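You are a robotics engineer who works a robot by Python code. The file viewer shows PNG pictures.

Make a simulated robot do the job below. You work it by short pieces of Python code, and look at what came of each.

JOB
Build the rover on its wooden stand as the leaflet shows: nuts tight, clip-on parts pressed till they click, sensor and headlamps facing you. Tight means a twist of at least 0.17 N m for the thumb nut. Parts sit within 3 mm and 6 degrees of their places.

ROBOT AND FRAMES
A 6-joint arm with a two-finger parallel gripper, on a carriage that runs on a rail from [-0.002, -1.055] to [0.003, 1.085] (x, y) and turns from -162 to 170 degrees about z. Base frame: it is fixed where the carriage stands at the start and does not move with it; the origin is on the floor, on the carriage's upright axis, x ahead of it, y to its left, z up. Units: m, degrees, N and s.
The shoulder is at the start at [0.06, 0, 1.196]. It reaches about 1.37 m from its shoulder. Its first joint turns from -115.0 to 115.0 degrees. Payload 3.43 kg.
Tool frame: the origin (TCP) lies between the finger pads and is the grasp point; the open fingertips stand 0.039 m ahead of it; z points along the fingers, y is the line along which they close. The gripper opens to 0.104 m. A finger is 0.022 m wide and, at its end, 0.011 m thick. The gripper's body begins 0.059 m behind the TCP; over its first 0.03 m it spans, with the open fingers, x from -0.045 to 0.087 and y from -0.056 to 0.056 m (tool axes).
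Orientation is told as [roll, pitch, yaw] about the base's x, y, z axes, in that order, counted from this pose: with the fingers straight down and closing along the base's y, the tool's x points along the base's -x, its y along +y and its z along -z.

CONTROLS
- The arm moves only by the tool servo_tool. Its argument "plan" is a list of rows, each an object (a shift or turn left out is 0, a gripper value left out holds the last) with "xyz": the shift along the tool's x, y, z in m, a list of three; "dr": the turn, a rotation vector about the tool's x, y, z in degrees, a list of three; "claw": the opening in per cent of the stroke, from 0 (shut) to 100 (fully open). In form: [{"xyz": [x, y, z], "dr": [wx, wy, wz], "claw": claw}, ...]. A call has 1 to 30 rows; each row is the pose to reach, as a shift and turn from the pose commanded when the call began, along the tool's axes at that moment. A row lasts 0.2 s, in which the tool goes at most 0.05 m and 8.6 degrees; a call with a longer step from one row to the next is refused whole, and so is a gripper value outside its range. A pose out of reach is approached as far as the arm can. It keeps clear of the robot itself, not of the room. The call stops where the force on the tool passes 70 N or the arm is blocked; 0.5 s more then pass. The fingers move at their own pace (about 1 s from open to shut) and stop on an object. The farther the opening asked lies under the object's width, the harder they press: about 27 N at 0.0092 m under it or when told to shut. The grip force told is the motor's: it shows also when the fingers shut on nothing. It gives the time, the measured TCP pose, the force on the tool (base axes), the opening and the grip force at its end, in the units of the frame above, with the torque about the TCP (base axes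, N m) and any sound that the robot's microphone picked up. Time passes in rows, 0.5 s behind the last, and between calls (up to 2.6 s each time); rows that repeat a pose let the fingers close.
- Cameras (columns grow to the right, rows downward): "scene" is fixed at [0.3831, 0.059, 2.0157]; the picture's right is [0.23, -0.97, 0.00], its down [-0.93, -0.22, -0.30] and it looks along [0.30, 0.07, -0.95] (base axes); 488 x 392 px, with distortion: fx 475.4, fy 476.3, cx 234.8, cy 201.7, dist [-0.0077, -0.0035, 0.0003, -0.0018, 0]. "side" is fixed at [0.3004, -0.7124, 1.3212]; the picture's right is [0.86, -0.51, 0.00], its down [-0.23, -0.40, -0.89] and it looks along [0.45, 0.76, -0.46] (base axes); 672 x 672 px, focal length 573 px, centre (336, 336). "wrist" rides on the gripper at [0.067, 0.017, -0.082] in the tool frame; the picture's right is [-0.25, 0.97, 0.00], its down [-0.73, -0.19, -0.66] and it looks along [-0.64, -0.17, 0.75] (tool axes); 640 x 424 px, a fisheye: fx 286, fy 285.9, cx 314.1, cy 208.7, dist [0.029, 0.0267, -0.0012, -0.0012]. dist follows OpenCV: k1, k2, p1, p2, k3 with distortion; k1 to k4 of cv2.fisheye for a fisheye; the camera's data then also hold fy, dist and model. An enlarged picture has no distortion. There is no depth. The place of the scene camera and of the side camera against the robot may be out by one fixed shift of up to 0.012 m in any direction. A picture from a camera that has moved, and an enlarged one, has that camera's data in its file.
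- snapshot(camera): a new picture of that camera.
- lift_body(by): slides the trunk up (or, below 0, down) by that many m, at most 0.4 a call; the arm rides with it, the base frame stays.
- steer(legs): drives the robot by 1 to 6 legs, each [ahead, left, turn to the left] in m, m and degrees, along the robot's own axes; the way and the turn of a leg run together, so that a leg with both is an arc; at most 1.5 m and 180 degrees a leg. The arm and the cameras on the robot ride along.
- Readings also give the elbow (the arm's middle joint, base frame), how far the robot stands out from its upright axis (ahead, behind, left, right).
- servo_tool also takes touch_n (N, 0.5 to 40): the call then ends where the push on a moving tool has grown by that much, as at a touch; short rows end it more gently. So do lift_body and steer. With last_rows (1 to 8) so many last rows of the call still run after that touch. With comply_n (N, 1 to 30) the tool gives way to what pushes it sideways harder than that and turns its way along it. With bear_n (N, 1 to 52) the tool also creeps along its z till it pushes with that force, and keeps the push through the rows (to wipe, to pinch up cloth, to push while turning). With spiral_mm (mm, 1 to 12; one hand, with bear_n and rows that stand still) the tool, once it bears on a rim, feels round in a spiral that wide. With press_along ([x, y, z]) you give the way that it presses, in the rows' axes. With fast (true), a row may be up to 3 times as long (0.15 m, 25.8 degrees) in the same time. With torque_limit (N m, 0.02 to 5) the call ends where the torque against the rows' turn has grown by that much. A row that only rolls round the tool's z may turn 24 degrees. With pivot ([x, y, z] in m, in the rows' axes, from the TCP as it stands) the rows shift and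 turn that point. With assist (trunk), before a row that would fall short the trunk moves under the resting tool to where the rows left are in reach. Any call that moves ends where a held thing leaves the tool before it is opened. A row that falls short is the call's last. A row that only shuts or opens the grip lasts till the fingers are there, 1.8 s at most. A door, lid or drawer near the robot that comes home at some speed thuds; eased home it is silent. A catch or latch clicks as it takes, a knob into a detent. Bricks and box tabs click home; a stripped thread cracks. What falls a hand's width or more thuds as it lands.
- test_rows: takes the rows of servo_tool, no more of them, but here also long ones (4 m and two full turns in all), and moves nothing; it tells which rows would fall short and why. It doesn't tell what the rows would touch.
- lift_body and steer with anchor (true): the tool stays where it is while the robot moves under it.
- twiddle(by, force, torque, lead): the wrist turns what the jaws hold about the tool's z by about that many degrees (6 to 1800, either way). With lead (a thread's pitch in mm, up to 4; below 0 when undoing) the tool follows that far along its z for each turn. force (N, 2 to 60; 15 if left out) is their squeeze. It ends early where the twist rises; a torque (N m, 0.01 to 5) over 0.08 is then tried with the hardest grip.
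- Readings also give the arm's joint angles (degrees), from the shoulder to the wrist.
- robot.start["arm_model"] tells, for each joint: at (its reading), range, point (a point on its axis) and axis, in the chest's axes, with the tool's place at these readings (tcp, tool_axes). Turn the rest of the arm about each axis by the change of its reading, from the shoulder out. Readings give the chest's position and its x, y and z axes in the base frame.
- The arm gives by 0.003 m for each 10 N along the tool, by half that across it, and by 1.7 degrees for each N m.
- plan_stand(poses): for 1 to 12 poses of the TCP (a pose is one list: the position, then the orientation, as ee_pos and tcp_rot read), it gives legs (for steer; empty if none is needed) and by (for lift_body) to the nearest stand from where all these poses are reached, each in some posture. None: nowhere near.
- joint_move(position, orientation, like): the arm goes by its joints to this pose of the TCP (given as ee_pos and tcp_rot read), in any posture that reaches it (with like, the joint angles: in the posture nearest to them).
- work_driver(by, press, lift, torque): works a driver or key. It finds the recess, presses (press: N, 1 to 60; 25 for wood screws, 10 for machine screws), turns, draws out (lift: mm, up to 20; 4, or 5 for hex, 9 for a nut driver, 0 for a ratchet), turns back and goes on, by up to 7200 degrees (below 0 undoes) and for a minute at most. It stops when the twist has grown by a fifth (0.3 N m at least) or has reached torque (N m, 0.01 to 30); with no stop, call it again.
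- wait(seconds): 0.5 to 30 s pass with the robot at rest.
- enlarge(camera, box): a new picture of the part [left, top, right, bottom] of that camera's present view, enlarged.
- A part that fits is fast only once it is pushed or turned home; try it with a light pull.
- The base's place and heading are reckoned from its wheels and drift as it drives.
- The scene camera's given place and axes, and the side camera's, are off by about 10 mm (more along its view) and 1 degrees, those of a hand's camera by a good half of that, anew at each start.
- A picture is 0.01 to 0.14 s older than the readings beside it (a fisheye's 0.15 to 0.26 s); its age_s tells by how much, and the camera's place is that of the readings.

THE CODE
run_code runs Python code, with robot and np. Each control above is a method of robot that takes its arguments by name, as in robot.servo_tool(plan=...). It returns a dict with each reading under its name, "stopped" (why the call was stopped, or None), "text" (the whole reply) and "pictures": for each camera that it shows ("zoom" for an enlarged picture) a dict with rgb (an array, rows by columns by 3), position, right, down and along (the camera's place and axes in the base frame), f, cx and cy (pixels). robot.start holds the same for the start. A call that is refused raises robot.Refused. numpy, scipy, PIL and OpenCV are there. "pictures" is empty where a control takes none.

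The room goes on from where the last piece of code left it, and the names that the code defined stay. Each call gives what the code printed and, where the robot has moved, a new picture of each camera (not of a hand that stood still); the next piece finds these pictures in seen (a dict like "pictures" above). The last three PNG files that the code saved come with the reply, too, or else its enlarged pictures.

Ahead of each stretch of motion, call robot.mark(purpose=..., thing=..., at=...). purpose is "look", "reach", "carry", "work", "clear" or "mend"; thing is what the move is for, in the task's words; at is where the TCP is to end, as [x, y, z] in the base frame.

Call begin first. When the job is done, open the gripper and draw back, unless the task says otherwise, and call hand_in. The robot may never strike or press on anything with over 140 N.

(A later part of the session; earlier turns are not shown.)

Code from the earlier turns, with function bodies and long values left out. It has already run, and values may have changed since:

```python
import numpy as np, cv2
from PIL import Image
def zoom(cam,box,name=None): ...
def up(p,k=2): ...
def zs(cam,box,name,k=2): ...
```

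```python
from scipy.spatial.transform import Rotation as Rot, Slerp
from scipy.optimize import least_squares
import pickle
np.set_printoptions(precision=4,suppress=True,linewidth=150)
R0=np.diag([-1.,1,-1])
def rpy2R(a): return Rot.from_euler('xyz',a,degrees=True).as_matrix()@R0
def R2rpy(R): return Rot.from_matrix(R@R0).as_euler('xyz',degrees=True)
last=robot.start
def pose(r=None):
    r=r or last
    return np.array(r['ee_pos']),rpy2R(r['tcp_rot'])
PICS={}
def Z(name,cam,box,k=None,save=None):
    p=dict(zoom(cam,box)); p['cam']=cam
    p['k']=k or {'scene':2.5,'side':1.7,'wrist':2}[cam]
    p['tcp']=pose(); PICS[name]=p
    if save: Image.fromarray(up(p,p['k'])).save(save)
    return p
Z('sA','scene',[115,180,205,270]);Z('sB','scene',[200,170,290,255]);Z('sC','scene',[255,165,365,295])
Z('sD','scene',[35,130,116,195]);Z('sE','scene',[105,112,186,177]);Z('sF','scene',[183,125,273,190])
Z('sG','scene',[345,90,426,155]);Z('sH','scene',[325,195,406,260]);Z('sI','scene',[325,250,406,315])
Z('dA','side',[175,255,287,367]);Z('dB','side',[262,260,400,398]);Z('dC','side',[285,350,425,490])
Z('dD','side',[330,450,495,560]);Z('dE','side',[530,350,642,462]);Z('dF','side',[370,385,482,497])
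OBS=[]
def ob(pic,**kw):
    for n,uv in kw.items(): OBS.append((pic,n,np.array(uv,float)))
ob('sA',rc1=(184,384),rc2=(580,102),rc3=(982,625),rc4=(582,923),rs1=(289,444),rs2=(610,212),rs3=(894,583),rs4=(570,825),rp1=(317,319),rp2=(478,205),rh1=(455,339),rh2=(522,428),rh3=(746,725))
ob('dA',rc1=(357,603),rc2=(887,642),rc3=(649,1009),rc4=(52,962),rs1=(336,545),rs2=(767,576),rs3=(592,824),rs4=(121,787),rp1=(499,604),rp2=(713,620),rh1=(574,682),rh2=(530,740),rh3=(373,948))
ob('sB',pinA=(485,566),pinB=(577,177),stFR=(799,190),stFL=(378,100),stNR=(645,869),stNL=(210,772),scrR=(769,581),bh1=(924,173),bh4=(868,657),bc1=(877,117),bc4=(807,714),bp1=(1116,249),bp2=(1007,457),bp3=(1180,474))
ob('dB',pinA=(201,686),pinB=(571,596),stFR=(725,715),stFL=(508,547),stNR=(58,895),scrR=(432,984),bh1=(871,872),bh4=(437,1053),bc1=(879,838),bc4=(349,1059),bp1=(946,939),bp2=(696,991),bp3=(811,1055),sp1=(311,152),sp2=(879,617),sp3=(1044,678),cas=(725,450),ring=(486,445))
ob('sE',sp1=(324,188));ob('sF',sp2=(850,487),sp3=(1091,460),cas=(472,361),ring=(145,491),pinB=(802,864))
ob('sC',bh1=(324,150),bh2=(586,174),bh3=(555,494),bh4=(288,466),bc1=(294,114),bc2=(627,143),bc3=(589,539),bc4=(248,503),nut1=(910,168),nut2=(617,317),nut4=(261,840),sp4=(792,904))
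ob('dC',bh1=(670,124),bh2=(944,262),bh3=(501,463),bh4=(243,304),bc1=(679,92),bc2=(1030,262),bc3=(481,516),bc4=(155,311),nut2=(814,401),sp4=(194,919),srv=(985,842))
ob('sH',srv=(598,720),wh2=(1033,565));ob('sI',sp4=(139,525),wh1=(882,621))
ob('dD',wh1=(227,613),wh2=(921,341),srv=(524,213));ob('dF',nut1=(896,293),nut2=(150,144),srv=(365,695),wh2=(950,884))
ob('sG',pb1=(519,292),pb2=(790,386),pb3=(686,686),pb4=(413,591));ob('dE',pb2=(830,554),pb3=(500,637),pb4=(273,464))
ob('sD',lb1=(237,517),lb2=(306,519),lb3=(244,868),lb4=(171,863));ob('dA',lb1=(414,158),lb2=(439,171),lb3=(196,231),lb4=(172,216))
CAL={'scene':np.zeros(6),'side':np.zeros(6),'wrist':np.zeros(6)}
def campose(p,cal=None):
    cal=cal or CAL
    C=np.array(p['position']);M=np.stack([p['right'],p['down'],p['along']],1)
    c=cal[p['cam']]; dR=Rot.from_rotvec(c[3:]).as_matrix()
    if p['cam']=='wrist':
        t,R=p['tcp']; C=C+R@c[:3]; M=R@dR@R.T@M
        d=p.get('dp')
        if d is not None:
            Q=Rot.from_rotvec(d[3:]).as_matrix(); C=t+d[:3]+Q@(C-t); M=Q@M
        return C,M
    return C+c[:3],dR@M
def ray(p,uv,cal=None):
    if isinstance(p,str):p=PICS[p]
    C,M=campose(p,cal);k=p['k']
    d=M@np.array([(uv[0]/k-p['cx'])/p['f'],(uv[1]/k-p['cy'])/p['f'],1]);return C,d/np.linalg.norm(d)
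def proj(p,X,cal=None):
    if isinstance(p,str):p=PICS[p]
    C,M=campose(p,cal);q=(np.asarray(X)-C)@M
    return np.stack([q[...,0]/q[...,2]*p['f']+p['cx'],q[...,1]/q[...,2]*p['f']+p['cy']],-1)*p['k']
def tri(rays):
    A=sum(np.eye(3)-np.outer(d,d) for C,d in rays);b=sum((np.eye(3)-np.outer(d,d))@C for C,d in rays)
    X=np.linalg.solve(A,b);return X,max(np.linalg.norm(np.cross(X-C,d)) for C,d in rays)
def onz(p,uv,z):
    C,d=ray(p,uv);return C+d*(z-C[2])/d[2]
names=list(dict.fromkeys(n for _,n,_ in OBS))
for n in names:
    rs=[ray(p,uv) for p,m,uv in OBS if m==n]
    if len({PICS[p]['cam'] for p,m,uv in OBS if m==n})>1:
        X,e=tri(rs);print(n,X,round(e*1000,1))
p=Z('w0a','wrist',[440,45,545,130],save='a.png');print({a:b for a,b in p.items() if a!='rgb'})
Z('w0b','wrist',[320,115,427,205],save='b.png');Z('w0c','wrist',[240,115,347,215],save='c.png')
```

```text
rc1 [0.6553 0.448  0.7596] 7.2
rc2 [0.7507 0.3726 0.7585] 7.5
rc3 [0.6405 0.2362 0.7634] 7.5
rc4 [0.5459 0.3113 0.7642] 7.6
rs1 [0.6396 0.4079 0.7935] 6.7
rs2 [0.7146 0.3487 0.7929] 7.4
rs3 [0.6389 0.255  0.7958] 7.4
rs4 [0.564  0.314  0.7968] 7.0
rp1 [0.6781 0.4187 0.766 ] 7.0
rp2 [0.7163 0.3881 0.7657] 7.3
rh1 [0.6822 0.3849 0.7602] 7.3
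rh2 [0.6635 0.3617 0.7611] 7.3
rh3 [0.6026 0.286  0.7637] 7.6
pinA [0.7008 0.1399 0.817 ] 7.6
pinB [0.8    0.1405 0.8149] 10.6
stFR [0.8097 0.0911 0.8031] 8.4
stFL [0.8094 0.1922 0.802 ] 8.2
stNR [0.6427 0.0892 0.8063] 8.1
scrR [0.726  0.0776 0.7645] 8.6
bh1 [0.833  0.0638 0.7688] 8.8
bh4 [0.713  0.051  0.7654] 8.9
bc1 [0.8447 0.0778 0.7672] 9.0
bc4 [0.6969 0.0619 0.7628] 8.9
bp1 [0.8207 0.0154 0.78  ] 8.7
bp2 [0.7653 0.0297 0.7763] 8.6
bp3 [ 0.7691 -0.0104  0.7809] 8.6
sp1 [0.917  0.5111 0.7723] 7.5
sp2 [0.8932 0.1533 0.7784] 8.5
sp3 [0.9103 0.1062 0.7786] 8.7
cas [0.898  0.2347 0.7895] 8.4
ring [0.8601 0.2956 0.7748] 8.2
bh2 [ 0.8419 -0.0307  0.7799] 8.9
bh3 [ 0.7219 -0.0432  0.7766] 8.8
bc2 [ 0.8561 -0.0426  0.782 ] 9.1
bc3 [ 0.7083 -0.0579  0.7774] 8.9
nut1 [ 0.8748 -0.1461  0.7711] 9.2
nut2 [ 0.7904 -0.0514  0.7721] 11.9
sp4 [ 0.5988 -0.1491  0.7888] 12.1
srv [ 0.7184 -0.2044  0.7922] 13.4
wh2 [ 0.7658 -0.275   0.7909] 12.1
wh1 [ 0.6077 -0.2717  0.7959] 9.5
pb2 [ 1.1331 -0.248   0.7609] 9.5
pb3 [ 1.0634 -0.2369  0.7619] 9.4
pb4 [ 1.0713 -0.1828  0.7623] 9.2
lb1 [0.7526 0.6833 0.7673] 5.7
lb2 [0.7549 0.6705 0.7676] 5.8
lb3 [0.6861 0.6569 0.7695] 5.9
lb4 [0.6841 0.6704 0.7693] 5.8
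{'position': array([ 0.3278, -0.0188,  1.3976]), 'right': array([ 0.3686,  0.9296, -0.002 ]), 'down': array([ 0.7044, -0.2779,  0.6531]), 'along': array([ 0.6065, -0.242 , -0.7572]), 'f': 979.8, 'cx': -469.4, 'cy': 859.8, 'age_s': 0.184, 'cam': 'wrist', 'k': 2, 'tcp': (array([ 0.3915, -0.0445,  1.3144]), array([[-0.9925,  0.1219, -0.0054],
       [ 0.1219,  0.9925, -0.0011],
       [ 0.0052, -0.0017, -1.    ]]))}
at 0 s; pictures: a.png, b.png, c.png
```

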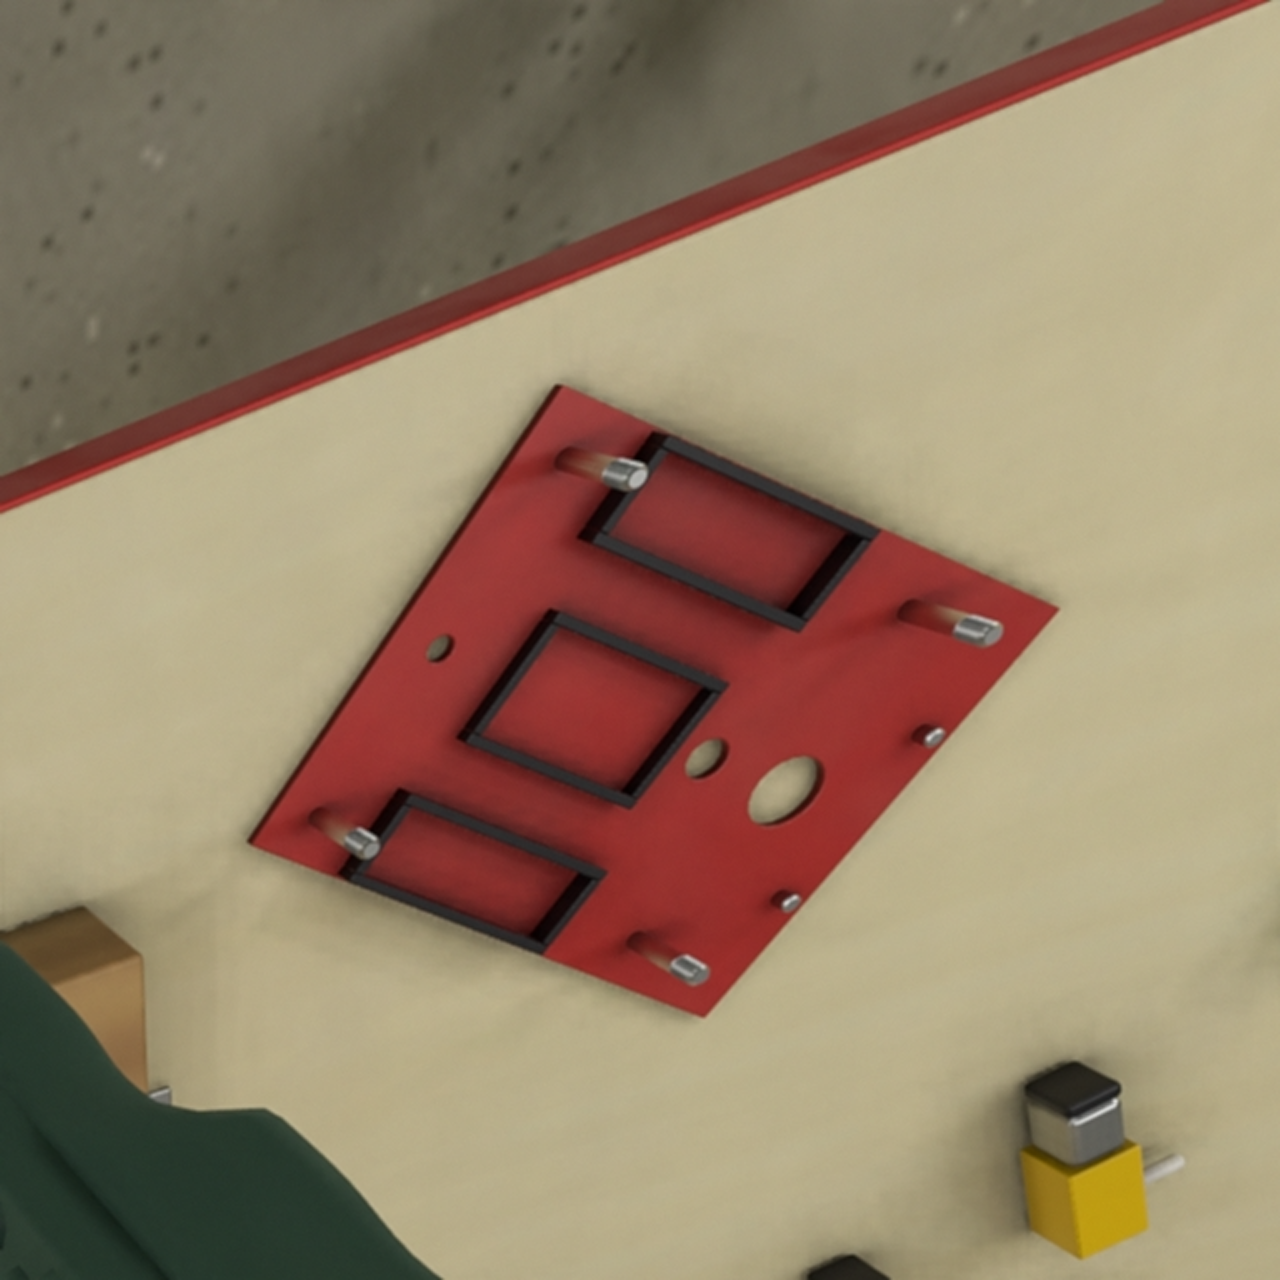

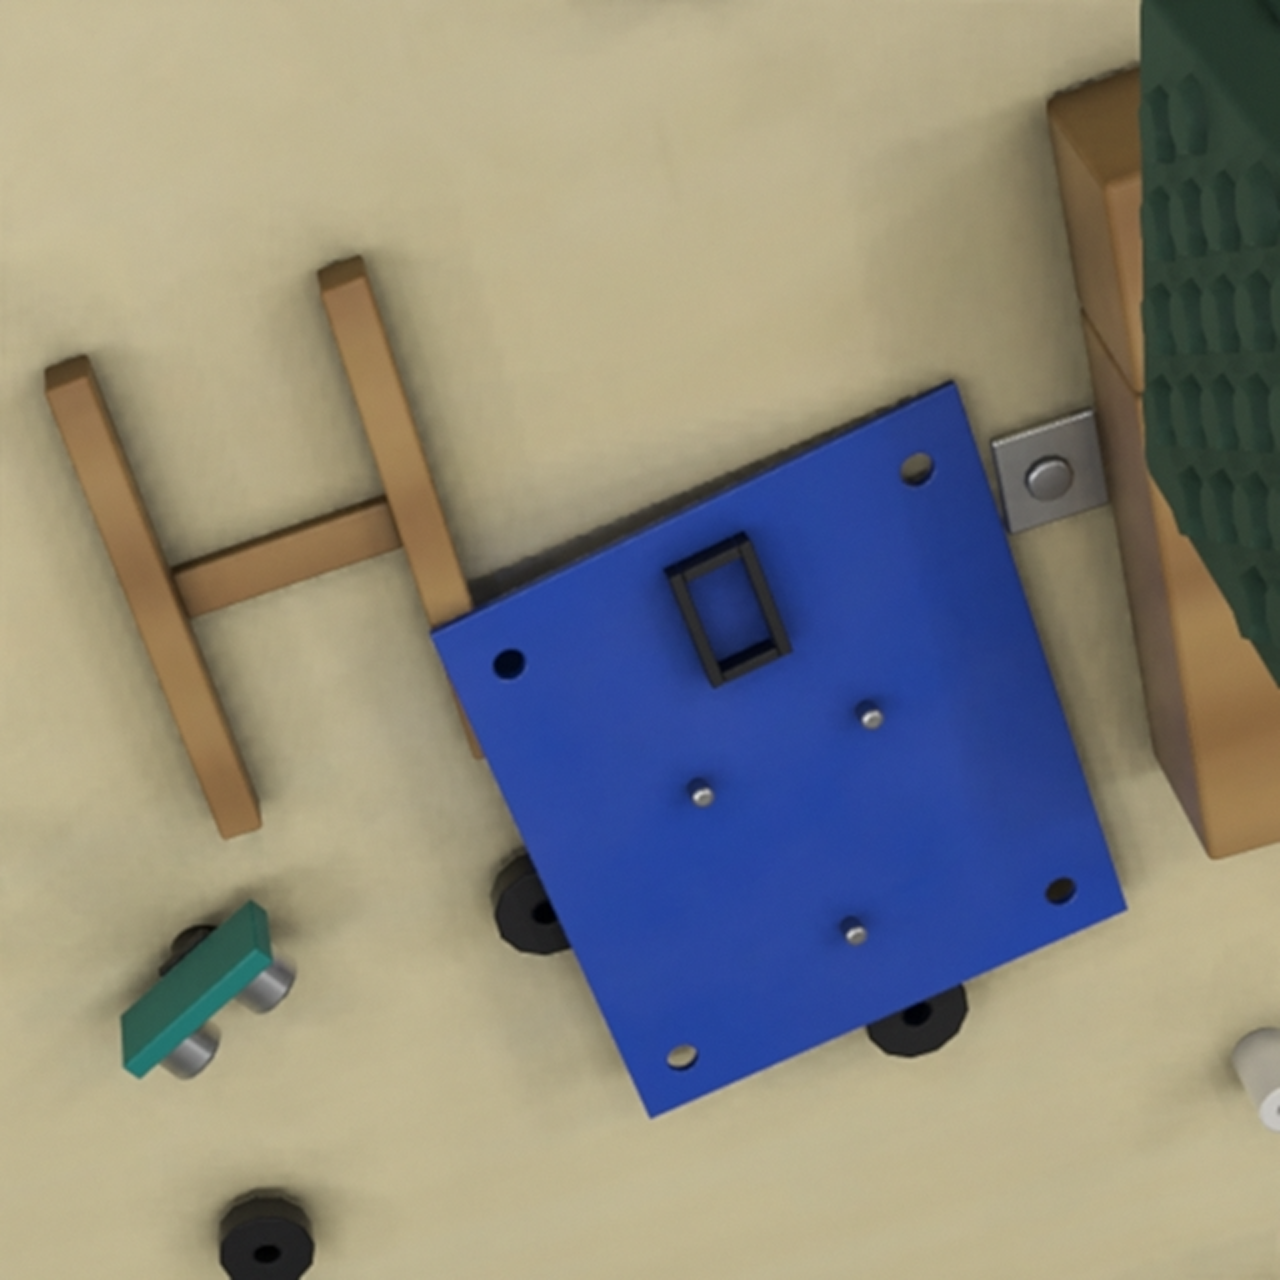

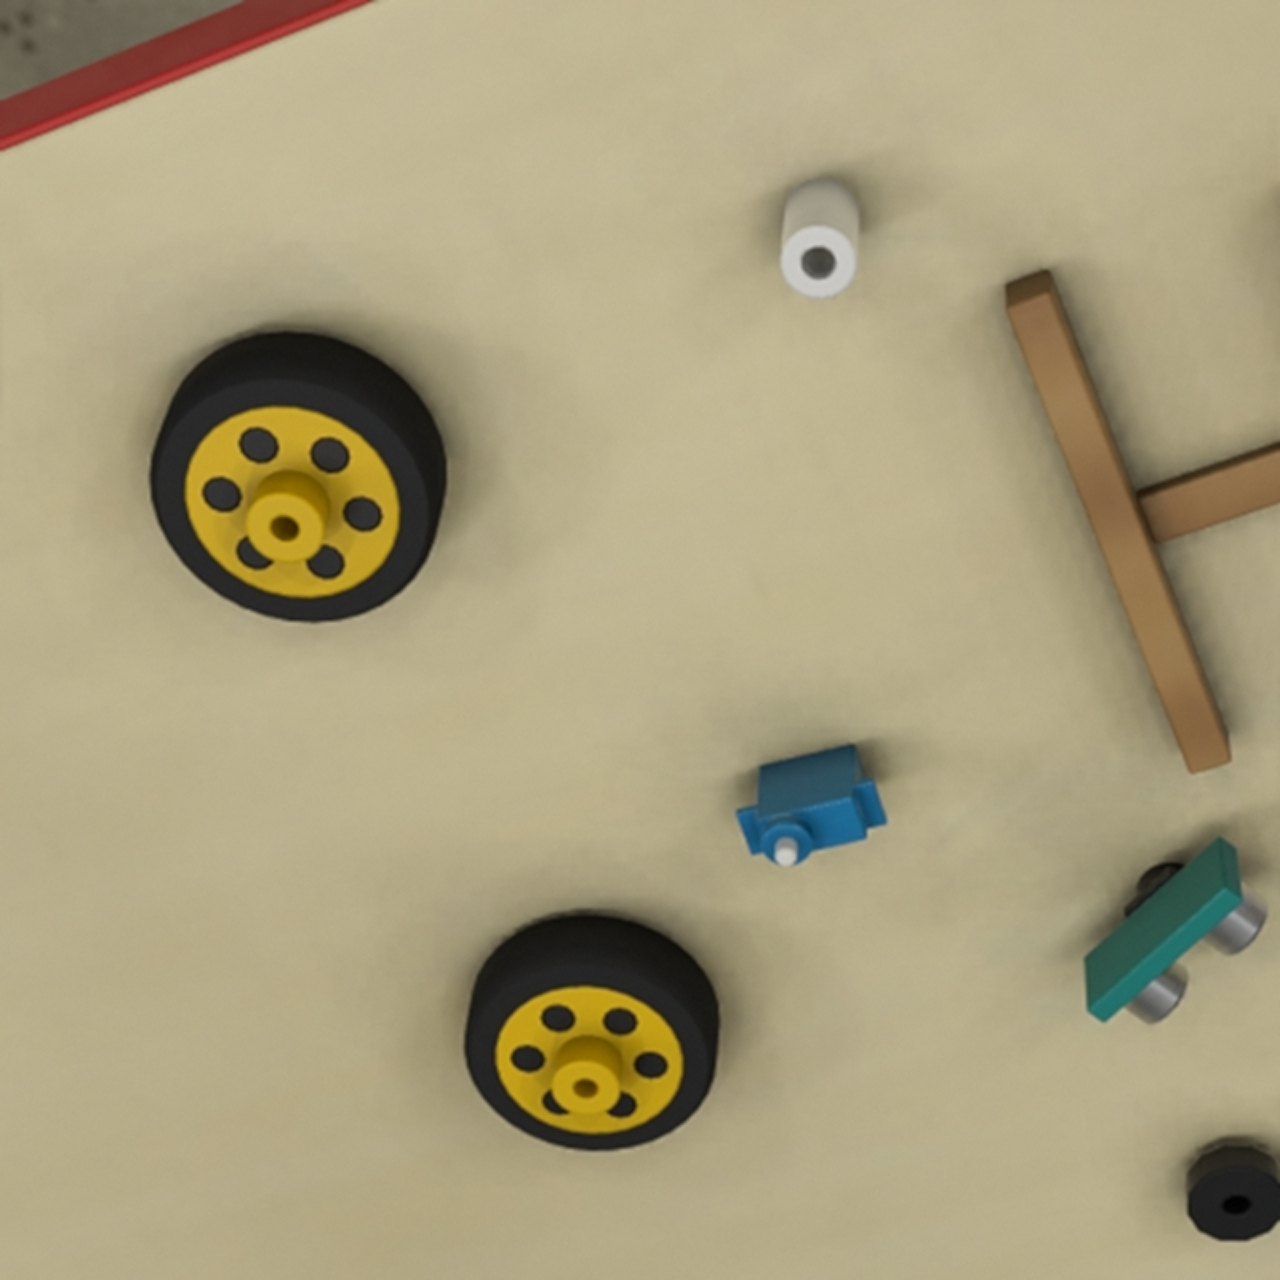

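```python
ob('w0a',rc1=(1060,608),rc2=(704,1018),rc3=(252,843),rc4=(562,386),rs1=(994,633),rs2=(700,974),rs3=(371,847),rs4=(637,476),rp1=(936,738),rp2=(793,904),rh1=(787,790),rh2=(707,759),rh3=(441,648))
ob('w0b',bh1=(1061,891),bh2=(682,1057),bh3=(509,664),bh4=(917,469),bc1=(1127,909),bc2=(651,1118),bc3=(431,633),bc4=(954,382),bp1=(856,936),bp2=(872,719),bp3=(703,797),nut1=(266,1253),nut3=(917,1013),nut2=(545,913),scrR=(1050,479))
ob('w0c',wh1=(285,527),wh2=(585,1087),sp4=(818,262),srv=(786,855),nut1=(1236,1205))
ob('sB',nut3=(1100,119))
LEVEL=[['rc1','rc2','rc3','rc4','rh1','rh2','rh3'],['sp1','sp2','sp3','sp4'],['wh1','wh2'],['rs1','rs2','rs3','rs4'],['stFR','stFL','stNR'],['nut1','nut2','nut3'],['pb2','pb3','pb4']]
PT={}
VIEWS={}  # wrist views: name-> list of pics
def viewkey(p): return tuple(np.round(p['position'],4))
EXTRA=[]
def ba(verbose=True,sp=0.0003,sr=np.radians(0.08)):
    global CAL
    from collections import defaultdict
    by=defaultdict(list)
    for p,n,uv in OBS: by[n].append((p,uv))
    ns=[n for n in by if len({viewkey(PICS[p]) for p,_ in by[n]})>1]
    vk=list(dict.fromkeys(viewkey(PICS[p]) for p,n,uv in OBS if PICS[p]['cam']=='wrist' and n in ns))
    idx={n:i for i,n in enumerate(ns)}
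    X0=np.array([tri([ray(p,uv) for p,uv in by[n]])[0] for n in ns])
    grp=defaultdict(list)
    for p,n,uv in OBS:
        if n in idx: grp[p].append((idx[n],uv))
    grp={p:(np.array([a for a,b in v]),np.array([b for a,b in v])) for p,v in grp.items()}
    nv=len(vk)
    def unpack(x):
        cal={'scene':x[:6],'side':x[6:12],'wrist':x[12:18]}
        dps=x[18:18+6*nv].reshape(-1,6)
        for p in PICS.values():
            if p['cam']=='wrist' and viewkey(p) in vk: p['dp']=dps[vk.index(viewkey(p))]
        return cal,dps,x[18+6*nv:].reshape(-1,3)
    def f(x):
        cal,dps,X=unpack(x);r=[]
        for p,(ii,uv) in grp.items():
            P=PICS[p];C,_=campose(P,cal)
            d=np.linalg.norm(X[ii]-C,axis=1); s=np.hypot(1.5,0.00012*P['f']*P['k']/d)
            r.append(((proj(P,X[ii],cal)-uv)/s[:,None]).ravel())
        for c,a,b in(('scene',.012,1),('side',.012,1),('wrist',.004,.5)):
            r+= [cal[c][:3]/a,cal[c][3:]/np.radians(b)]
        r+=[dps[:,:3].ravel()/sp,dps[:,3:].ravel()/sr]
        for L in LEVEL:
            z=X[[idx[n] for n in L if n in idx],2]
            if len(z)>1:r.append((z-z.mean())/0.0003)
        D={n:X[i] for n,i in idx.items()}
        for e in EXTRA: r.append(np.atleast_1d(e(D,cal)))
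        return np.concatenate(r)
    x0=np.r_[CAL['scene'],CAL['side'],CAL['wrist'],np.zeros(6*nv),X0.ravel()]
    s=least_squares(f,x0,loss='soft_l1',f_scale=2,x_scale=1e-3)
    CAL,dps,X=unpack(s.x)
    for n,i in idx.items(): PT[n]=X[i]
    cov=np.linalg.inv(s.jac.T@s.jac);sd=np.sqrt(np.diag(cov))
    if verbose:
        print('cost',s.cost,len(s.fun))
        for i,c in enumerate(CAL):print(c,CAL[c][:3]*1000,np.degrees(CAL[c][3:]),'sd',(sd[6*i:6*i+3]*1000).round(1),np.degrees(sd[6*i+3:6*i+6]).round(2))
        for p,n,uv in OBS:
            if n in idx:
                e=proj(p,PT[n])-uv
                P=PICS[p];mm=np.linalg.norm(e)*np.linalg.norm(PT[n]-P['position'])/P['f']/P['k']*1000
                if np.linalg.norm(e)>4 and mm>0.4: print('res',p,n,e.round(1),round(mm,2))
    return dps
ba()
for n in PT:print(n,PT[n])
```

```text
cost 21.182033045408552 338
scene [-4.7524  7.1768 -1.0986] [-0.0218  0.7377 -0.3353] sd [4.9 5.  8.5] [0.18 0.21 0.39]
side [-7.1982  1.7815 -7.9313] [ 0.6869 -0.8321  0.2996] sd [5.8 9.3 4.4] [0.08 0.1  0.39]
wrist [-1.4077 -0.8037 -0.9718] [ 0.5739  0.494  -0.1318] sd [3.7 3.8 3.7] [0.15 0.17 0.39]
rc1 [0.6389 0.4452 0.7765]
rc2 [0.7323 0.3695 0.7765]
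rc3 [0.625  0.2374 0.7766]
rc4 [0.5319 0.3128 0.7765]
rs1 [0.6237 0.4065 0.8087]
rs2 [0.6971 0.3469 0.8087]
rs3 [0.6233 0.2558 0.8086]
rs4 [0.5497 0.3152 0.8087]
rp1 [0.6614 0.416  0.7828]
rp2 [0.6987 0.3855 0.7829]
rh1 [0.6655 0.383  0.7766]
rh2 [0.6473 0.3603 0.7766]
rh3 [0.5877 0.287  0.7766]
pinA [0.6842 0.1414 0.8292]
pinB [0.7788 0.1418 0.8285]
stFR [0.7905 0.092  0.8173]
stFL [0.7901 0.1917 0.8173]
stNR [0.6272 0.0919 0.8171]
scrR [0.7087 0.0794 0.7778]
bh1 [0.8129 0.0646 0.7843]
bh4 [0.6959 0.0532 0.7781]
bc1 [0.8243 0.0784 0.7831]
bc4 [0.6803 0.0642 0.7753]
bp1 [0.8009 0.0169 0.7944]
bp2 [0.747  0.0316 0.7896]
bp3 [ 0.7507 -0.0081  0.7939]
sp1 [0.893  0.5016 0.796 ]
sp2 [0.8713 0.1522 0.796 ]
sp3 [0.888  0.1056 0.796 ]
cas [0.8759 0.2322 0.8079]
ring [0.839  0.2924 0.7936]
bh2 [ 0.8214 -0.0289  0.7945]
bh3 [ 0.7046 -0.0403  0.7885]
bc2 [ 0.8355 -0.0404  0.7965]
bc3 [ 0.6913 -0.0545  0.7885]
nut1 [ 0.853  -0.1432  0.7862]
nut2 [ 0.7741 -0.0497  0.7864]
sp4 [ 0.5813 -0.1436  0.796 ]
srv [ 0.7047 -0.2017  0.8042]
wh2 [ 0.749  -0.2715  0.8038]
wh1 [ 0.5922 -0.2666  0.8037]
pb2 [ 1.1013 -0.2441  0.7814]
pb3 [ 1.0343 -0.2331  0.7812]
pb4 [ 1.0425 -0.1799  0.7814]
lb1 [0.7328 0.6725 0.7904]
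lb2 [0.7352 0.66   0.7905]
lb3 [0.6684 0.6485 0.7905]
lb4 [0.6664 0.6616 0.7904]
nut3 [0.8348 0.0266 0.7863]
at 0 s; pictures: none, as the robot has not moved
```

```python
def unit(v): return np.asarray(v)/np.linalg.norm(v)
def Rz(a): return Rot.from_euler('z',a,degrees=True).as_matrix()
c=np.mean([PT['rc%d'%i] for i in (1,2,3,4)],0)
d=(PT['rc1']+PT['rc2']-PT['rc3']-PT['rc4']);ang=np.degrees(np.arctan2(d[1],d[0]));print(c,ang)
loc=lambda X:((X-c)@Rz(ang)*1000).round(1)
for n in PT:
    if n[0]=='r' and n!='ring':print(n,loc(PT[n]))
def tri2(*a): return tri([ray(a[i],a[i+1]) for i in range(0,len(a),2)])
for nm,a,b,w in [('bat1',(497,508),(425,741),(729,685)),('bat2',(611,426),(587,752),(631,808)),('bat3',(752,613),(492,876),(467,739)),('bat4',(637,695),(324,866),(558,611)),
  ('mL1',(341,590),(241,704),(880,533)),('mL2',(425,530),(361,712),(802,631)),('mL3',(594,757),(236,859),(591,538)),('mR1',(649,364),(667,737),(606,873)),('mR2',(734,305),(788,745),(548,953)),('mR3',(903,526),(685,900),(350,876)),('mR4',(820,586),(559,891),(409,791))]:
    X,e=tri2('sA',a,'dA',b,'w0a',w);print(nm,loc(X),round(e*1000,2))
Z('f1','wrist',[95,140,275,320],save='a.png');Z('f2','wrist',[400,90,580,270],save='b.png')
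```

```text
[0.632  0.3412 0.7765] 50.984102214319186
rc1 [85.2 60.1  0. ]
rc2 [ 85.1 -60.1   0. ]
rc3 [-85.1 -59.9   0. ]
rc4 [-85.2  59.9  -0.1]
rs1 [45.5 47.5 32.1]
rs2 [ 45.3 -47.   32.2]
rs3 [-71.8 -47.   32.1]
rs4 [-72.   47.6  32.2]
rp1 [76.5 24.2  6.3]
rp2 [ 76.4 -24.    6.4]
rh1 [53.5  0.3  0.1]
rh2 [24.4  0.1  0.1]
rh3 [-70.    0.3   0.1]
bat1 [ 9.9 17.2  5.8] 0.35
bat2 [  9.7 -17.2   5.9] 0.22
bat3 [-50.  -17.    7.1] 0.66
bat4 [-49.6  17.3   6.3] 0.42
mL1 [15.5 58.8  8.4] 0.65
mL2 [15.8 33.7  8.2] 0.4
mL3 [-56.2  33.7   9.3] 0.99
mR1 [ 15.7 -33.4   7.9] 0.56
mR2 [ 16.  -58.5   8.3] 1.0
mR3 [-55.5 -58.3   8.1] 0.8
mR4 [-55.6 -33.3   8. ] 0.77
at 0 s; pictures: a.png, b.png
```

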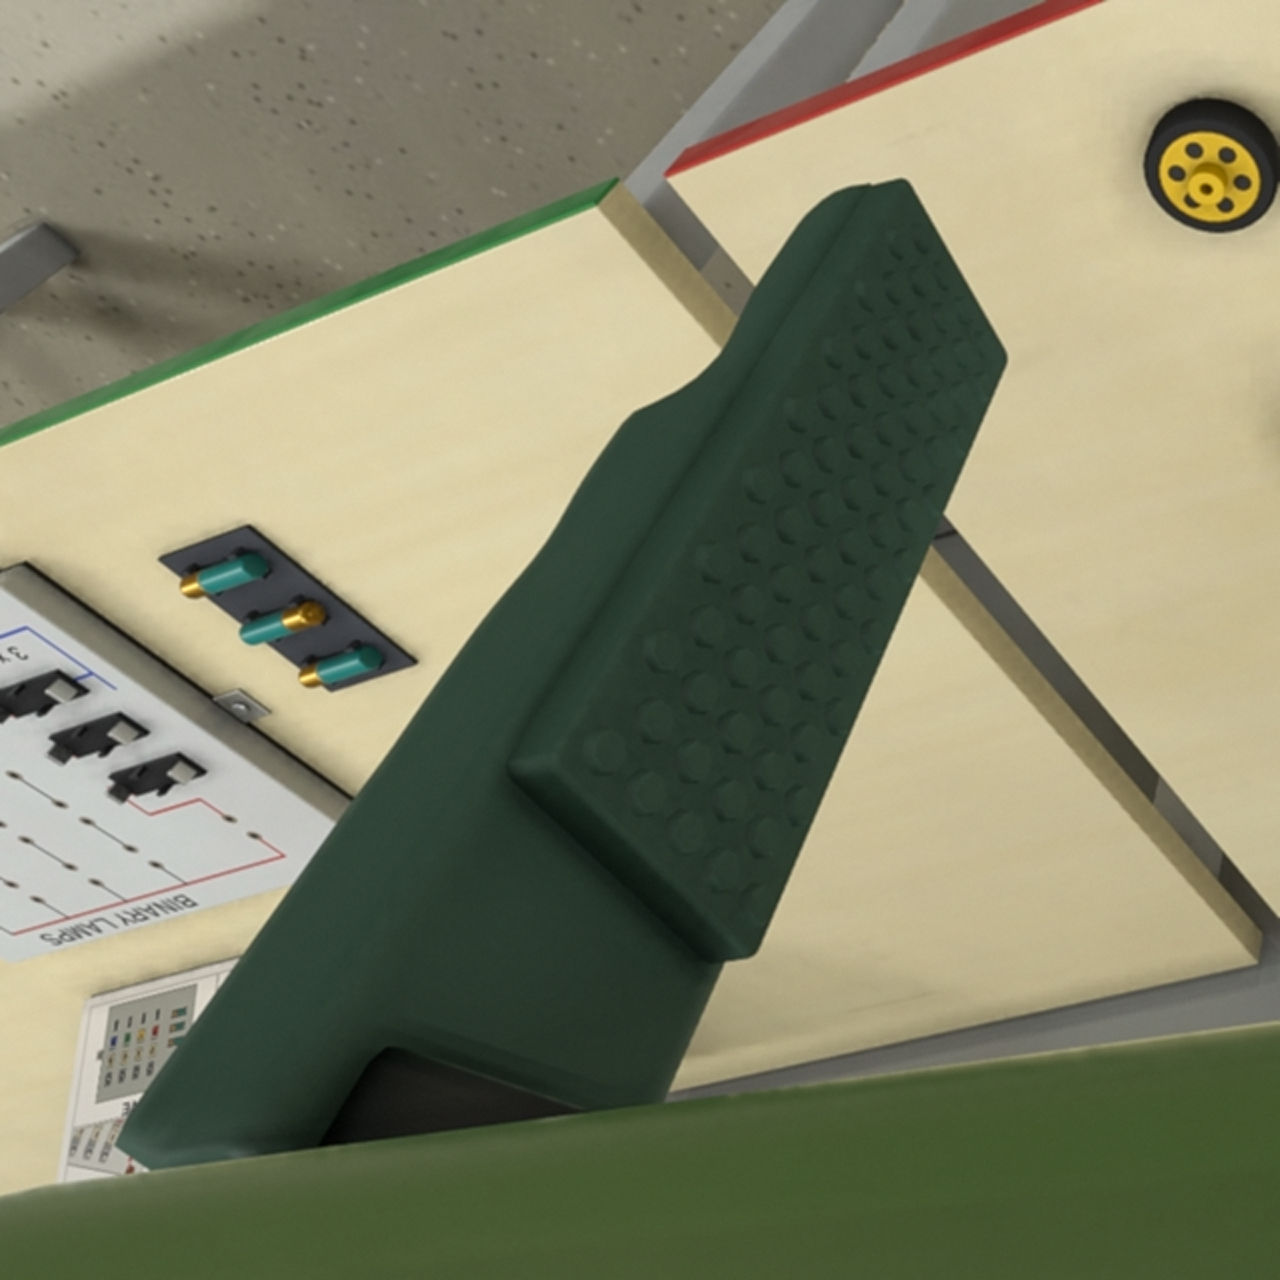

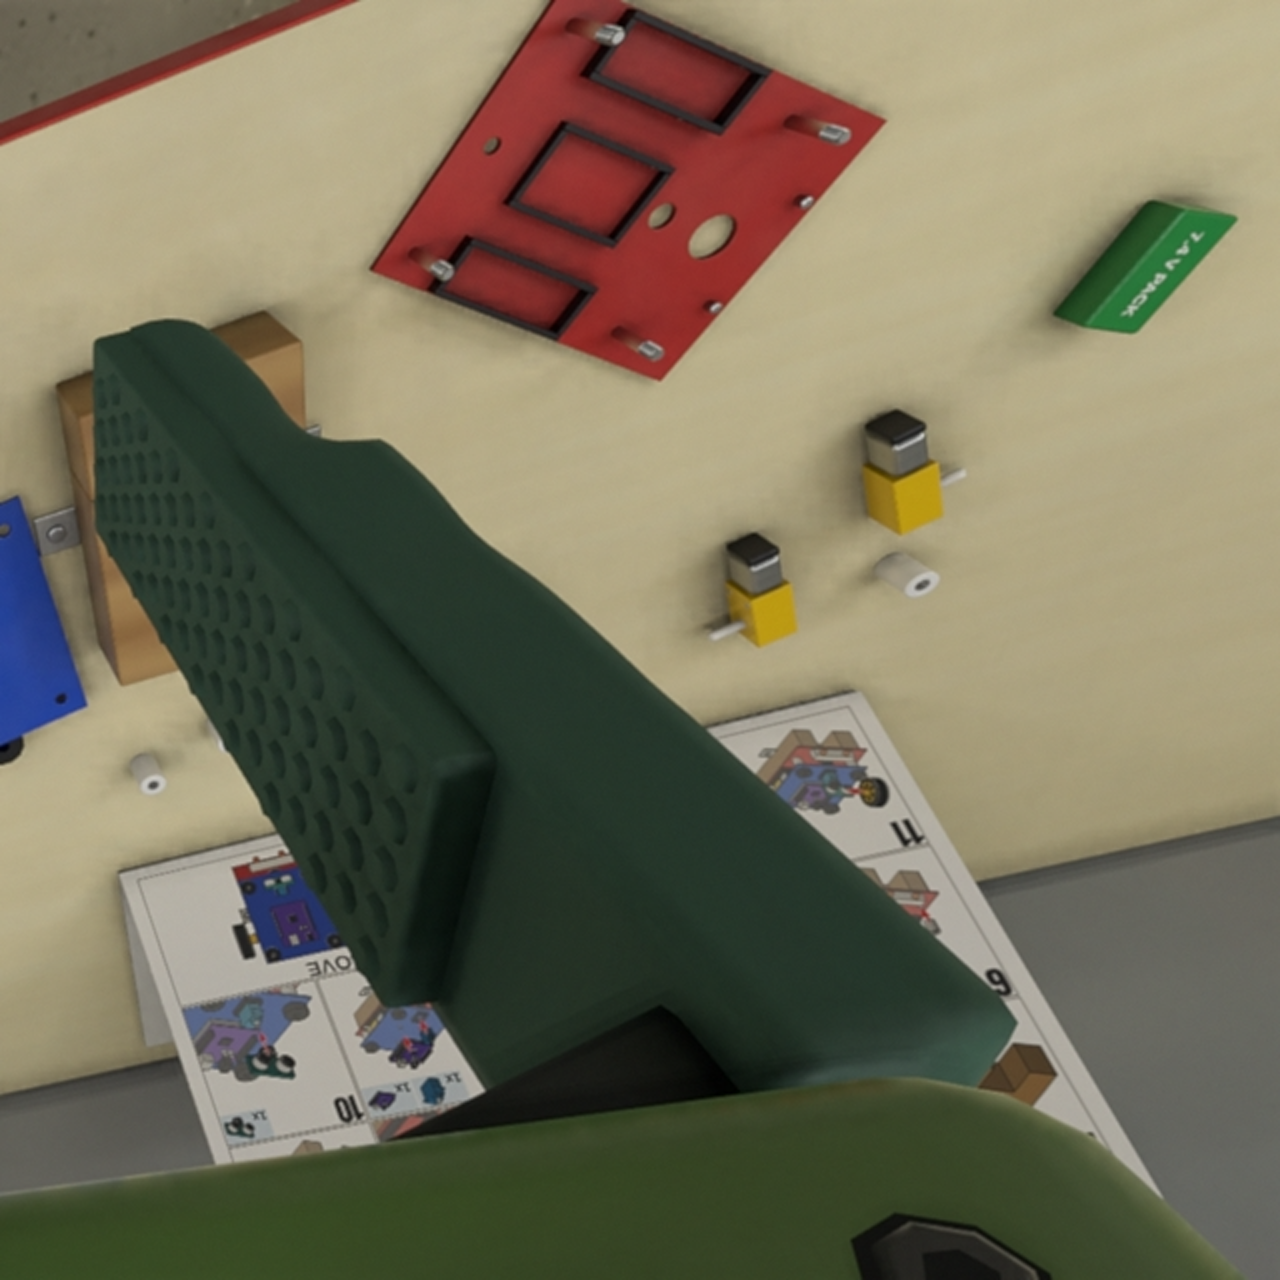

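```python
def tray(p,uv,cal=None):
    if isinstance(p,str):p=PICS[p]
    q=dict(p);q['dp']=None
    C,d=ray(q,uv,cal);t,R=p['tcp'];return R.T@(C-t),R.T@d
def ony(p,uv,y,ax=1):
    C,d=tray(p,uv);return C+d*(y-C[ax])/d[ax]
for uv in [(908,180),(1007,358),(555,770),(755,955)]:print(ony('f1',uv,-.052)*1000)
for uv in [(95,342),(97,528),(440,770),(385,1003)]:print(ony('f2',uv,.052)*1000)
print('outer')
for uv in [(865,186),(830,196),(720,358),(633,412),(545,545),(475,635),(355,800),(118,1143)]:print(ony('f1',uv,.011,0)*1000)
for uv in [(132,330),(195,323),(310,437),(385,442),(485,540),(710,730),(1017,1023)]:print(ony('f2',uv,.011,0)*1000)
```

```text
[ 12.8126 -52.      37.0457]
[ -7.1612 -52.      36.675 ]
[ 12.695  -52.     -29.6515]
[ -7.4034 -52.     -29.1685]
[ 8.9105 52.     46.7964]
[-12.5275  52.      46.545 ]
[  9.442   52.     -25.3054]
[-12.2966  52.     -24.8226]
outer
[ 11.     -59.1641  42.174 ]
[ 11.     -62.7102  41.8306]
[ 11.     -62.8843  15.9447]
[ 11.     -68.2488  10.4777]
[ 11.     -67.6045  -5.1421]
[ 11.     -68.1851 -13.845 ]
[ 11.     -68.4024 -27.4827]
[ 11.     -67.8965 -48.6325]
[11.     54.4349 42.6779]
[11.     59.7699 40.7877]
[11.     59.8889 13.9985]
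[11.     64.1072 10.6459]
[11.     63.7226 -5.255 ]
[ 11.      64.4864 -27.5368]
[ 11.     63.944 -48.369]
at 0 s; pictures: none, as the robot has not moved
```

```python
STROKE=0.104
CLAW=100.
HIST=[]
def rep(r,full=False):
    global last
    last=r;HIST.append({k:v for k,v in r.items() if k!='pictures'})
    if full: print(r['text']);return r
    known={'stopped','text','time_s','ee_pos','tcp_rot','contact_force','torque','grip_width','grasp_force','joint angles','elbow','trunk travel left (down, up)','robot x, y, heading','stands out','chest position','chest axes','pictures'}
    print('t',r['time_s'],'p',r['ee_pos'],r['tcp_rot'],'F',r['contact_force'],'T',r['torque'],'w',r['grip_width'],r['grasp_force'],'stop',r['stopped'],{k:v for k,v in r.items() if k not in known})
    ex=[l for l in r['text'].split('\n') if l.split(':')[0] not in known and l.split(':')[0] not in r]
    if ex:print('  ',ex)
    return r
def path(wps,start=None,v=0.04,w=7.5,blend=0.04,nmin=2):
    # wps: list of (xyz, rpy or None); returns poses per row, eased at both ends
    p0,Rs=start or pose()
    P=[np.array(p0)];Q=[Rs]
    for q,a in wps:
        P.append(np.array(q,float));Q.append(Q[-1] if a is None else (a if np.ndim(a)==2 else rpy2R(a)))
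    pp=[];qq=[]
    for i in range(len(P)-1):
        dv=Rot.from_matrix(Q[i].T@Q[i+1]).as_rotvec()
        L=max(np.linalg.norm(P[i+1]-P[i])/v,np.degrees(np.linalg.norm(dv))/w);n=max(2,int(L*40))
        for s in np.arange(n)/n:
            pp.append(P[i]+s*(P[i+1]-P[i]));qq.append(Q[i]@Rot.from_rotvec(s*dv).as_matrix())
    pp.append(P[-1]);qq.append(Q[-1]);pp=np.array(pp);qq=np.array(qq)
    h=int(blend/v*40)
    if len(P)>2 and h>0:
        N=len(pp);p2=pp.copy();q2=qq.copy()
        for i in range(N):
            m=min(h,i,N-1-i);p2[i]=pp[i-m:i+m+1].mean(0);U,_,Vt=np.linalg.svd(qq[i-m:i+m+1].mean(0));q2[i]=U@Vt
        pp,qq=p2,q2
    rr=Rot.from_matrix(qq)
    ds=np.maximum(np.linalg.norm(np.diff(pp,axis=0),axis=1)/v,np.degrees((rr[:-1].inv()*rr[1:]).magnitude())/w)+1e-9
    S=np.r_[0,np.cumsum(ds)];L=S[-1]
    n=max(nmin,int(np.ceil(L+min(2,L))))
    wt=np.minimum(1,np.minimum(np.arange(n)+1,n-np.arange(n))/3.)
    while L*wt.max()/wt.sum()>1.0001:
        n+=1;wt=np.minimum(1,np.minimum(np.arange(n)+1,n-np.arange(n))/3.)
    s=np.clip(np.cumsum(wt)/wt.sum()*L,0,L)
    sl=Slerp(S,rr)
    return [(np.array([np.interp(x,S,pp[:,j]) for j in range(3)]),sl(x).as_matrix()) for x in s]
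def rows(ps,start=None,claw=None,cspan=(0,1)):
    p0,Rs=start or pose();out=[];n=len(ps)
    for i,(p,R) in enumerate(ps):
        d={'xyz':(Rs.T@(p-p0)).tolist(),'dr':Rot.from_matrix(Rs.T@R).as_rotvec(degrees=True).tolist()}
        if claw is not None and (i+1)/n>cspan[0]: d['claw']=float(claw)
        out.append(d)
    return out
def go(wps,claw=None,cspan=(0,1),v=0.04,w=7.5,blend=0.04,test=False,**kw):
    ps=path(wps,v=v,w=w,blend=blend)
    if test:
        rw=rows(ps);k=int(np.ceil(len(rw)/30));rw=rw[::-1][::k][::-1]
        print(len(ps),robot.test_rows(plan=rw)['text']);return
    first=True
    while ps:
        m=len(ps) if len(ps)<=30 else min(30,int(np.ceil(len(ps)/np.ceil(len(ps)/30))))
        r=rep(robot.servo_tool(plan=rows(ps[:m],claw=claw,cspan=cspan if first else (0,1)),**kw));ps=ps[m:];first=False
        if r['stopped']:break
    return r
def cl(mm): return float(np.clip(mm/104*100,0,100))
def grip(c): return rep(robot.servo_tool(plan=[{'claw':float(c)}]))
def mark(purpose,thing,at): robot.mark(purpose=purpose,thing=thing,at=[float(a) for a in at])
PL0=(c.copy(),ang)
g=c+Rz(ang)@[-0.006,0,0]
go([([g[0],g[1],0.92],[0,0,ang-180]),([g[0],g[1],0.82],None)],test=True)
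go([([g[0],g[1],0.92],[0,0,ang]),([g[0],g[1],0.82],None)],test=True)
```

```text
21 would fall short: row 2, 3, 4, 5, 6, 7, 8, 9, 12, 13, 14, 15, 16, 17, 18, 19, 20, 21 (row 2: joint 3 at its end (1 is at the shoulder); short by 0.024 m and 5.0 degrees; no clear posture reaches the last pose from here; with assist the robot looks for a place from which the rows are in reach)
20 would fall short: row 2, 3, 4, 5, 6, 7, 8, 9, 11, 12, 13, 14, 15, 16, 17, 18, 19, 20 (row 2: joint 3 at its end (1 is at the shoulder); short by 0.026 m and 3.0 degrees; no clear posture reaches the last pose from here; with assist the robot looks for a place from which the rows are in reach)
at 0 s; pictures: scene, wrist, side
```

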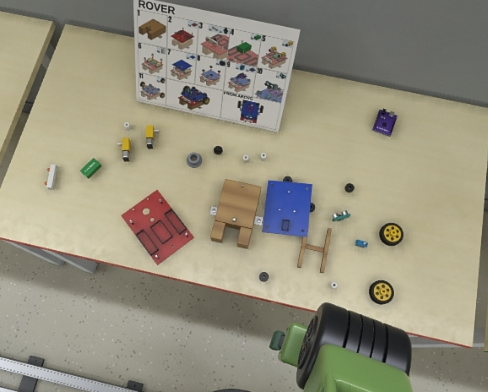

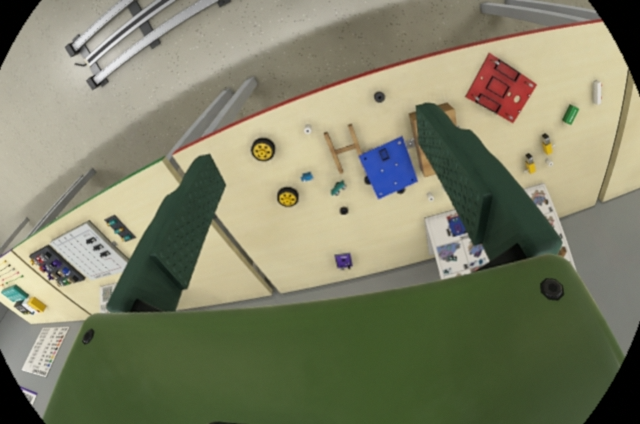

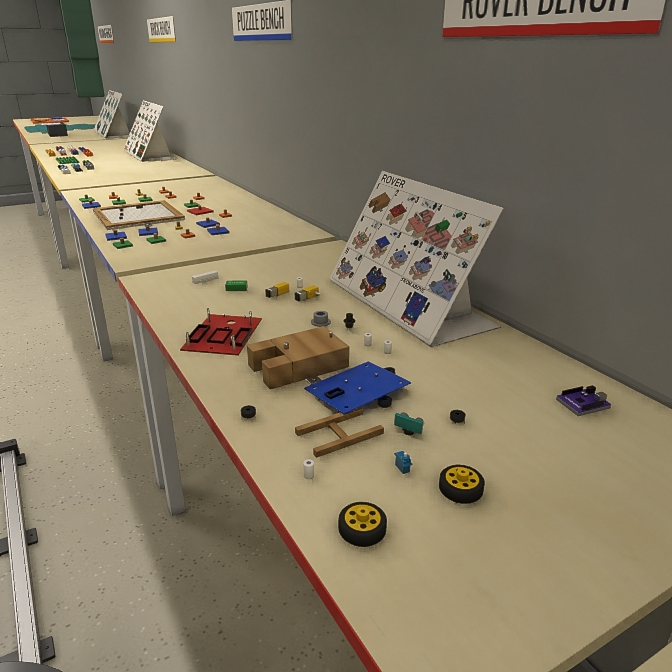

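```python
AM=robot.start['arm_model'];JI=[0,1,3,4,5,6]
q0=np.array(AM['at'])[JI];JP=np.array(AM['point'])[JI];JA=np.array(AM['axis'])[JI];JA/=np.linalg.norm(JA,axis=1)[:,None];JR=np.array(AM['range'])[JI]
TA=np.array(AM['tool_axes']).T
def fk(q,h=1.196,allp=False):
    R=np.eye(3);t=np.zeros(3);pts=[]
    for i in range(6):
        pts.append(R@JP[i]+t+[0,0,h])
        Q=Rot.from_rotvec(JA[i]*np.radians(q[i]-q0[i])).as_matrix()
        t=t+R@(JP[i]-Q@JP[i]);R=R@Q
    p=R@np.array(AM['tcp'])+t+[0,0,h]
    return (p,R@TA,np.array(pts)) if allp else (p,R@TA)
def ik(p,R,h=1.196,qi=None):
    if np.ndim(R)==1:R=rpy2R(R)
    def f(q):
        a,B=fk(q,h);return np.r_[(a-p)*1000,Rot.from_matrix(B.T@R).as_rotvec(degrees=True)*3]
    s=least_squares(f,q0 if qi is None else qi)
    return s.x,s.cost
def jq(): return np.array(last['joint angles'])[JI]
for h in (1.196,1.0,0.85):
  print(h)
  for p,a in [([g[0],g[1],.82],[0,0,-129]),([g[0],g[1],.82],[0,0,51]),([.71,.141,.86],[0,0,0]),([.7,.66,.82],[0,0,0]),([.58,-.143,.82],[0,0,0]),([.55,0,.82],[0,0,0]),([1.07,-.21,.82],[0,0,0]),([.89,.5,.82],[0,0,0])]:
    q,cst=ik(np.array(p),a,h,qi=[0,40,110,0,30,0]);print(p,a,q.round(0),round(cst,2),fk(q,h,True)[2][2].round(2))
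print(JR)
print(robot.plan_stand(poses=[[g[0],g[1],.82,0,0,-129],[.71,.141,.86,0,0,0],[.7,.66,.82,0,0,0],[.58,-.143,.82,0,0,0],[1.07,-.21,.82,0,0,0],[.89,.5,.82,0,0,0],[.55,0,.82,0,0,0]])['text'])
```

```text
1.196
[np.float64(0.6282370853888509), np.float64(0.3365777060318765), 0.82] [0, 0, -129] [-31.  61. 121.   0.  -1. 160.] 0.0 [0.6  0.32 1.5 ]
[np.float64(0.6282370853888509), np.float64(0.3365777060318765), 0.82] [0, 0, 51] [-31.  61. 121.   0.  -1. -20.] 0.0 [0.6  0.32 1.5 ]
[0.71, 0.141, 0.86] [0, 0, 0] [-12.  57. 121.  -0.   2.  12.] 0.0 [0.65 0.13 1.53]
[0.7, 0.66, 0.82] [0, 0, 0] [-46.  68.  83.  -0.  29.  46.] 0.0 [0.52 0.47 1.41]
[0.58, -0.143, 0.82] [0, 0, 0] [ 15.  61. 136.   0. -17. -15.] 0.0 [ 0.66 -0.17  1.49]
[0.55, 0, 0.82] [0, 0, 0] [  0.  62. 141.   0. -24.  -0.] 0.0 [ 0.69 -0.    1.47]
[1.07, -0.21, 0.82] [0, 0, 0] [ 12.  75.  61.  -0.  44. -12.] 0.0 [ 0.72 -0.14  1.33]
[0.89, 0.5, 0.82] [0, 0, 0] [-31.  70.  74.  -0.  35.  31.] 0.0 [0.63 0.34 1.38]
1.0
[np.float64(0.6282370853888509), np.float64(0.3365777060318765), 0.82] [0, 0, -129] [-31.  43. 123.  -0.  14. 160.] 0.0 [0.5  0.26 1.47]
[np.float64(0.6282370853888509), np.float64(0.3365777060318765), 0.82] [0, 0, 51] [-31.  43. 123.  -0.  14. -20.] 0.0 [0.5  0.26 1.47]
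[0.71, 0.141, 0.86] [0, 0, 0] [-12.  40. 122.  -0.  18.  12.] 0.0 [0.53 0.1  1.5 ]
[0.7, 0.66, 0.82] [0, 0, 0] [-46.  55.  86.  -0.  40.  46.] 0.0 [0.47 0.42 1.36]
[0.58, -0.143, 0.82] [0, 0, 0] [ 15.  41. 138.  -0.   1. -15.] 0.0 [ 0.53 -0.13  1.49]
[0.55, 0, 0.82] [0, 0, 0] [  0.  40. 144.   0.  -5.  -0.] 0.0 [ 0.54 -0.    1.5 ]
[1.07, -0.21, 0.82] [0, 0, 0] [ 12.  63.  64.  -0.  53. -12.] 0.0 [ 0.68 -0.13  1.27]
[0.89, 0.5, 0.82] [0, 0, 0] [-31.  58.  77.  -0.  45.  31.] 0.0 [0.58 0.31 1.33]
0.85
[np.float64(0.6282370853888509), np.float64(0.3365777060318765), 0.82] [0, 0, -129] [-31.  31. 120.  -0.  29. 160.] 0.0 [0.4  0.2  1.42]
[np.float64(0.6282370853888509), np.float64(0.3365777060318765), 0.82] [0, 0, 51] [-31.  31. 120.  -0.  29. -20.] 0.0 [0.4  0.2  1.42]
[0.71, 0.141, 0.86] [0, 0, 0] [-12.  29. 118.  -0.  33.  12.] 0.0 [0.42 0.08 1.43]
[0.7, 0.66, 0.82] [0, 0, 0] [-46.  47.  83.  -0.  51.  46.] 0.0 [0.43 0.38 1.29]
[0.58, -0.143, 0.82] [0, 0, 0] [ 15.  26. 135.  -0.  20. -15.] 0.0 [ 0.39 -0.09  1.45]
[0.55, 0, 0.82] [0, 0, 0] [  0.  24. 140.  -0.  16.   0.] 0.0 [ 0.38 -0.    1.46]
[1.07, -0.21, 0.82] [0, 0, 0] [ 12.  56.  60.  -0.  64. -12.] 0.0 [ 0.65 -0.12  1.2 ]
[0.89, 0.5, 0.82] [0, 0, 0] [-31.  50.  74.  -0.  56.  31.] 0.0 [0.54 0.29 1.25]
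[[-112.  112.]
 [ -18.  155.]
 [   2.  147.]
 [-164.  164.]
 [-115.  115.]
 [-172.  172.]]
legs: None
by: None
at 0 s; pictures: scene, wrist, side
```

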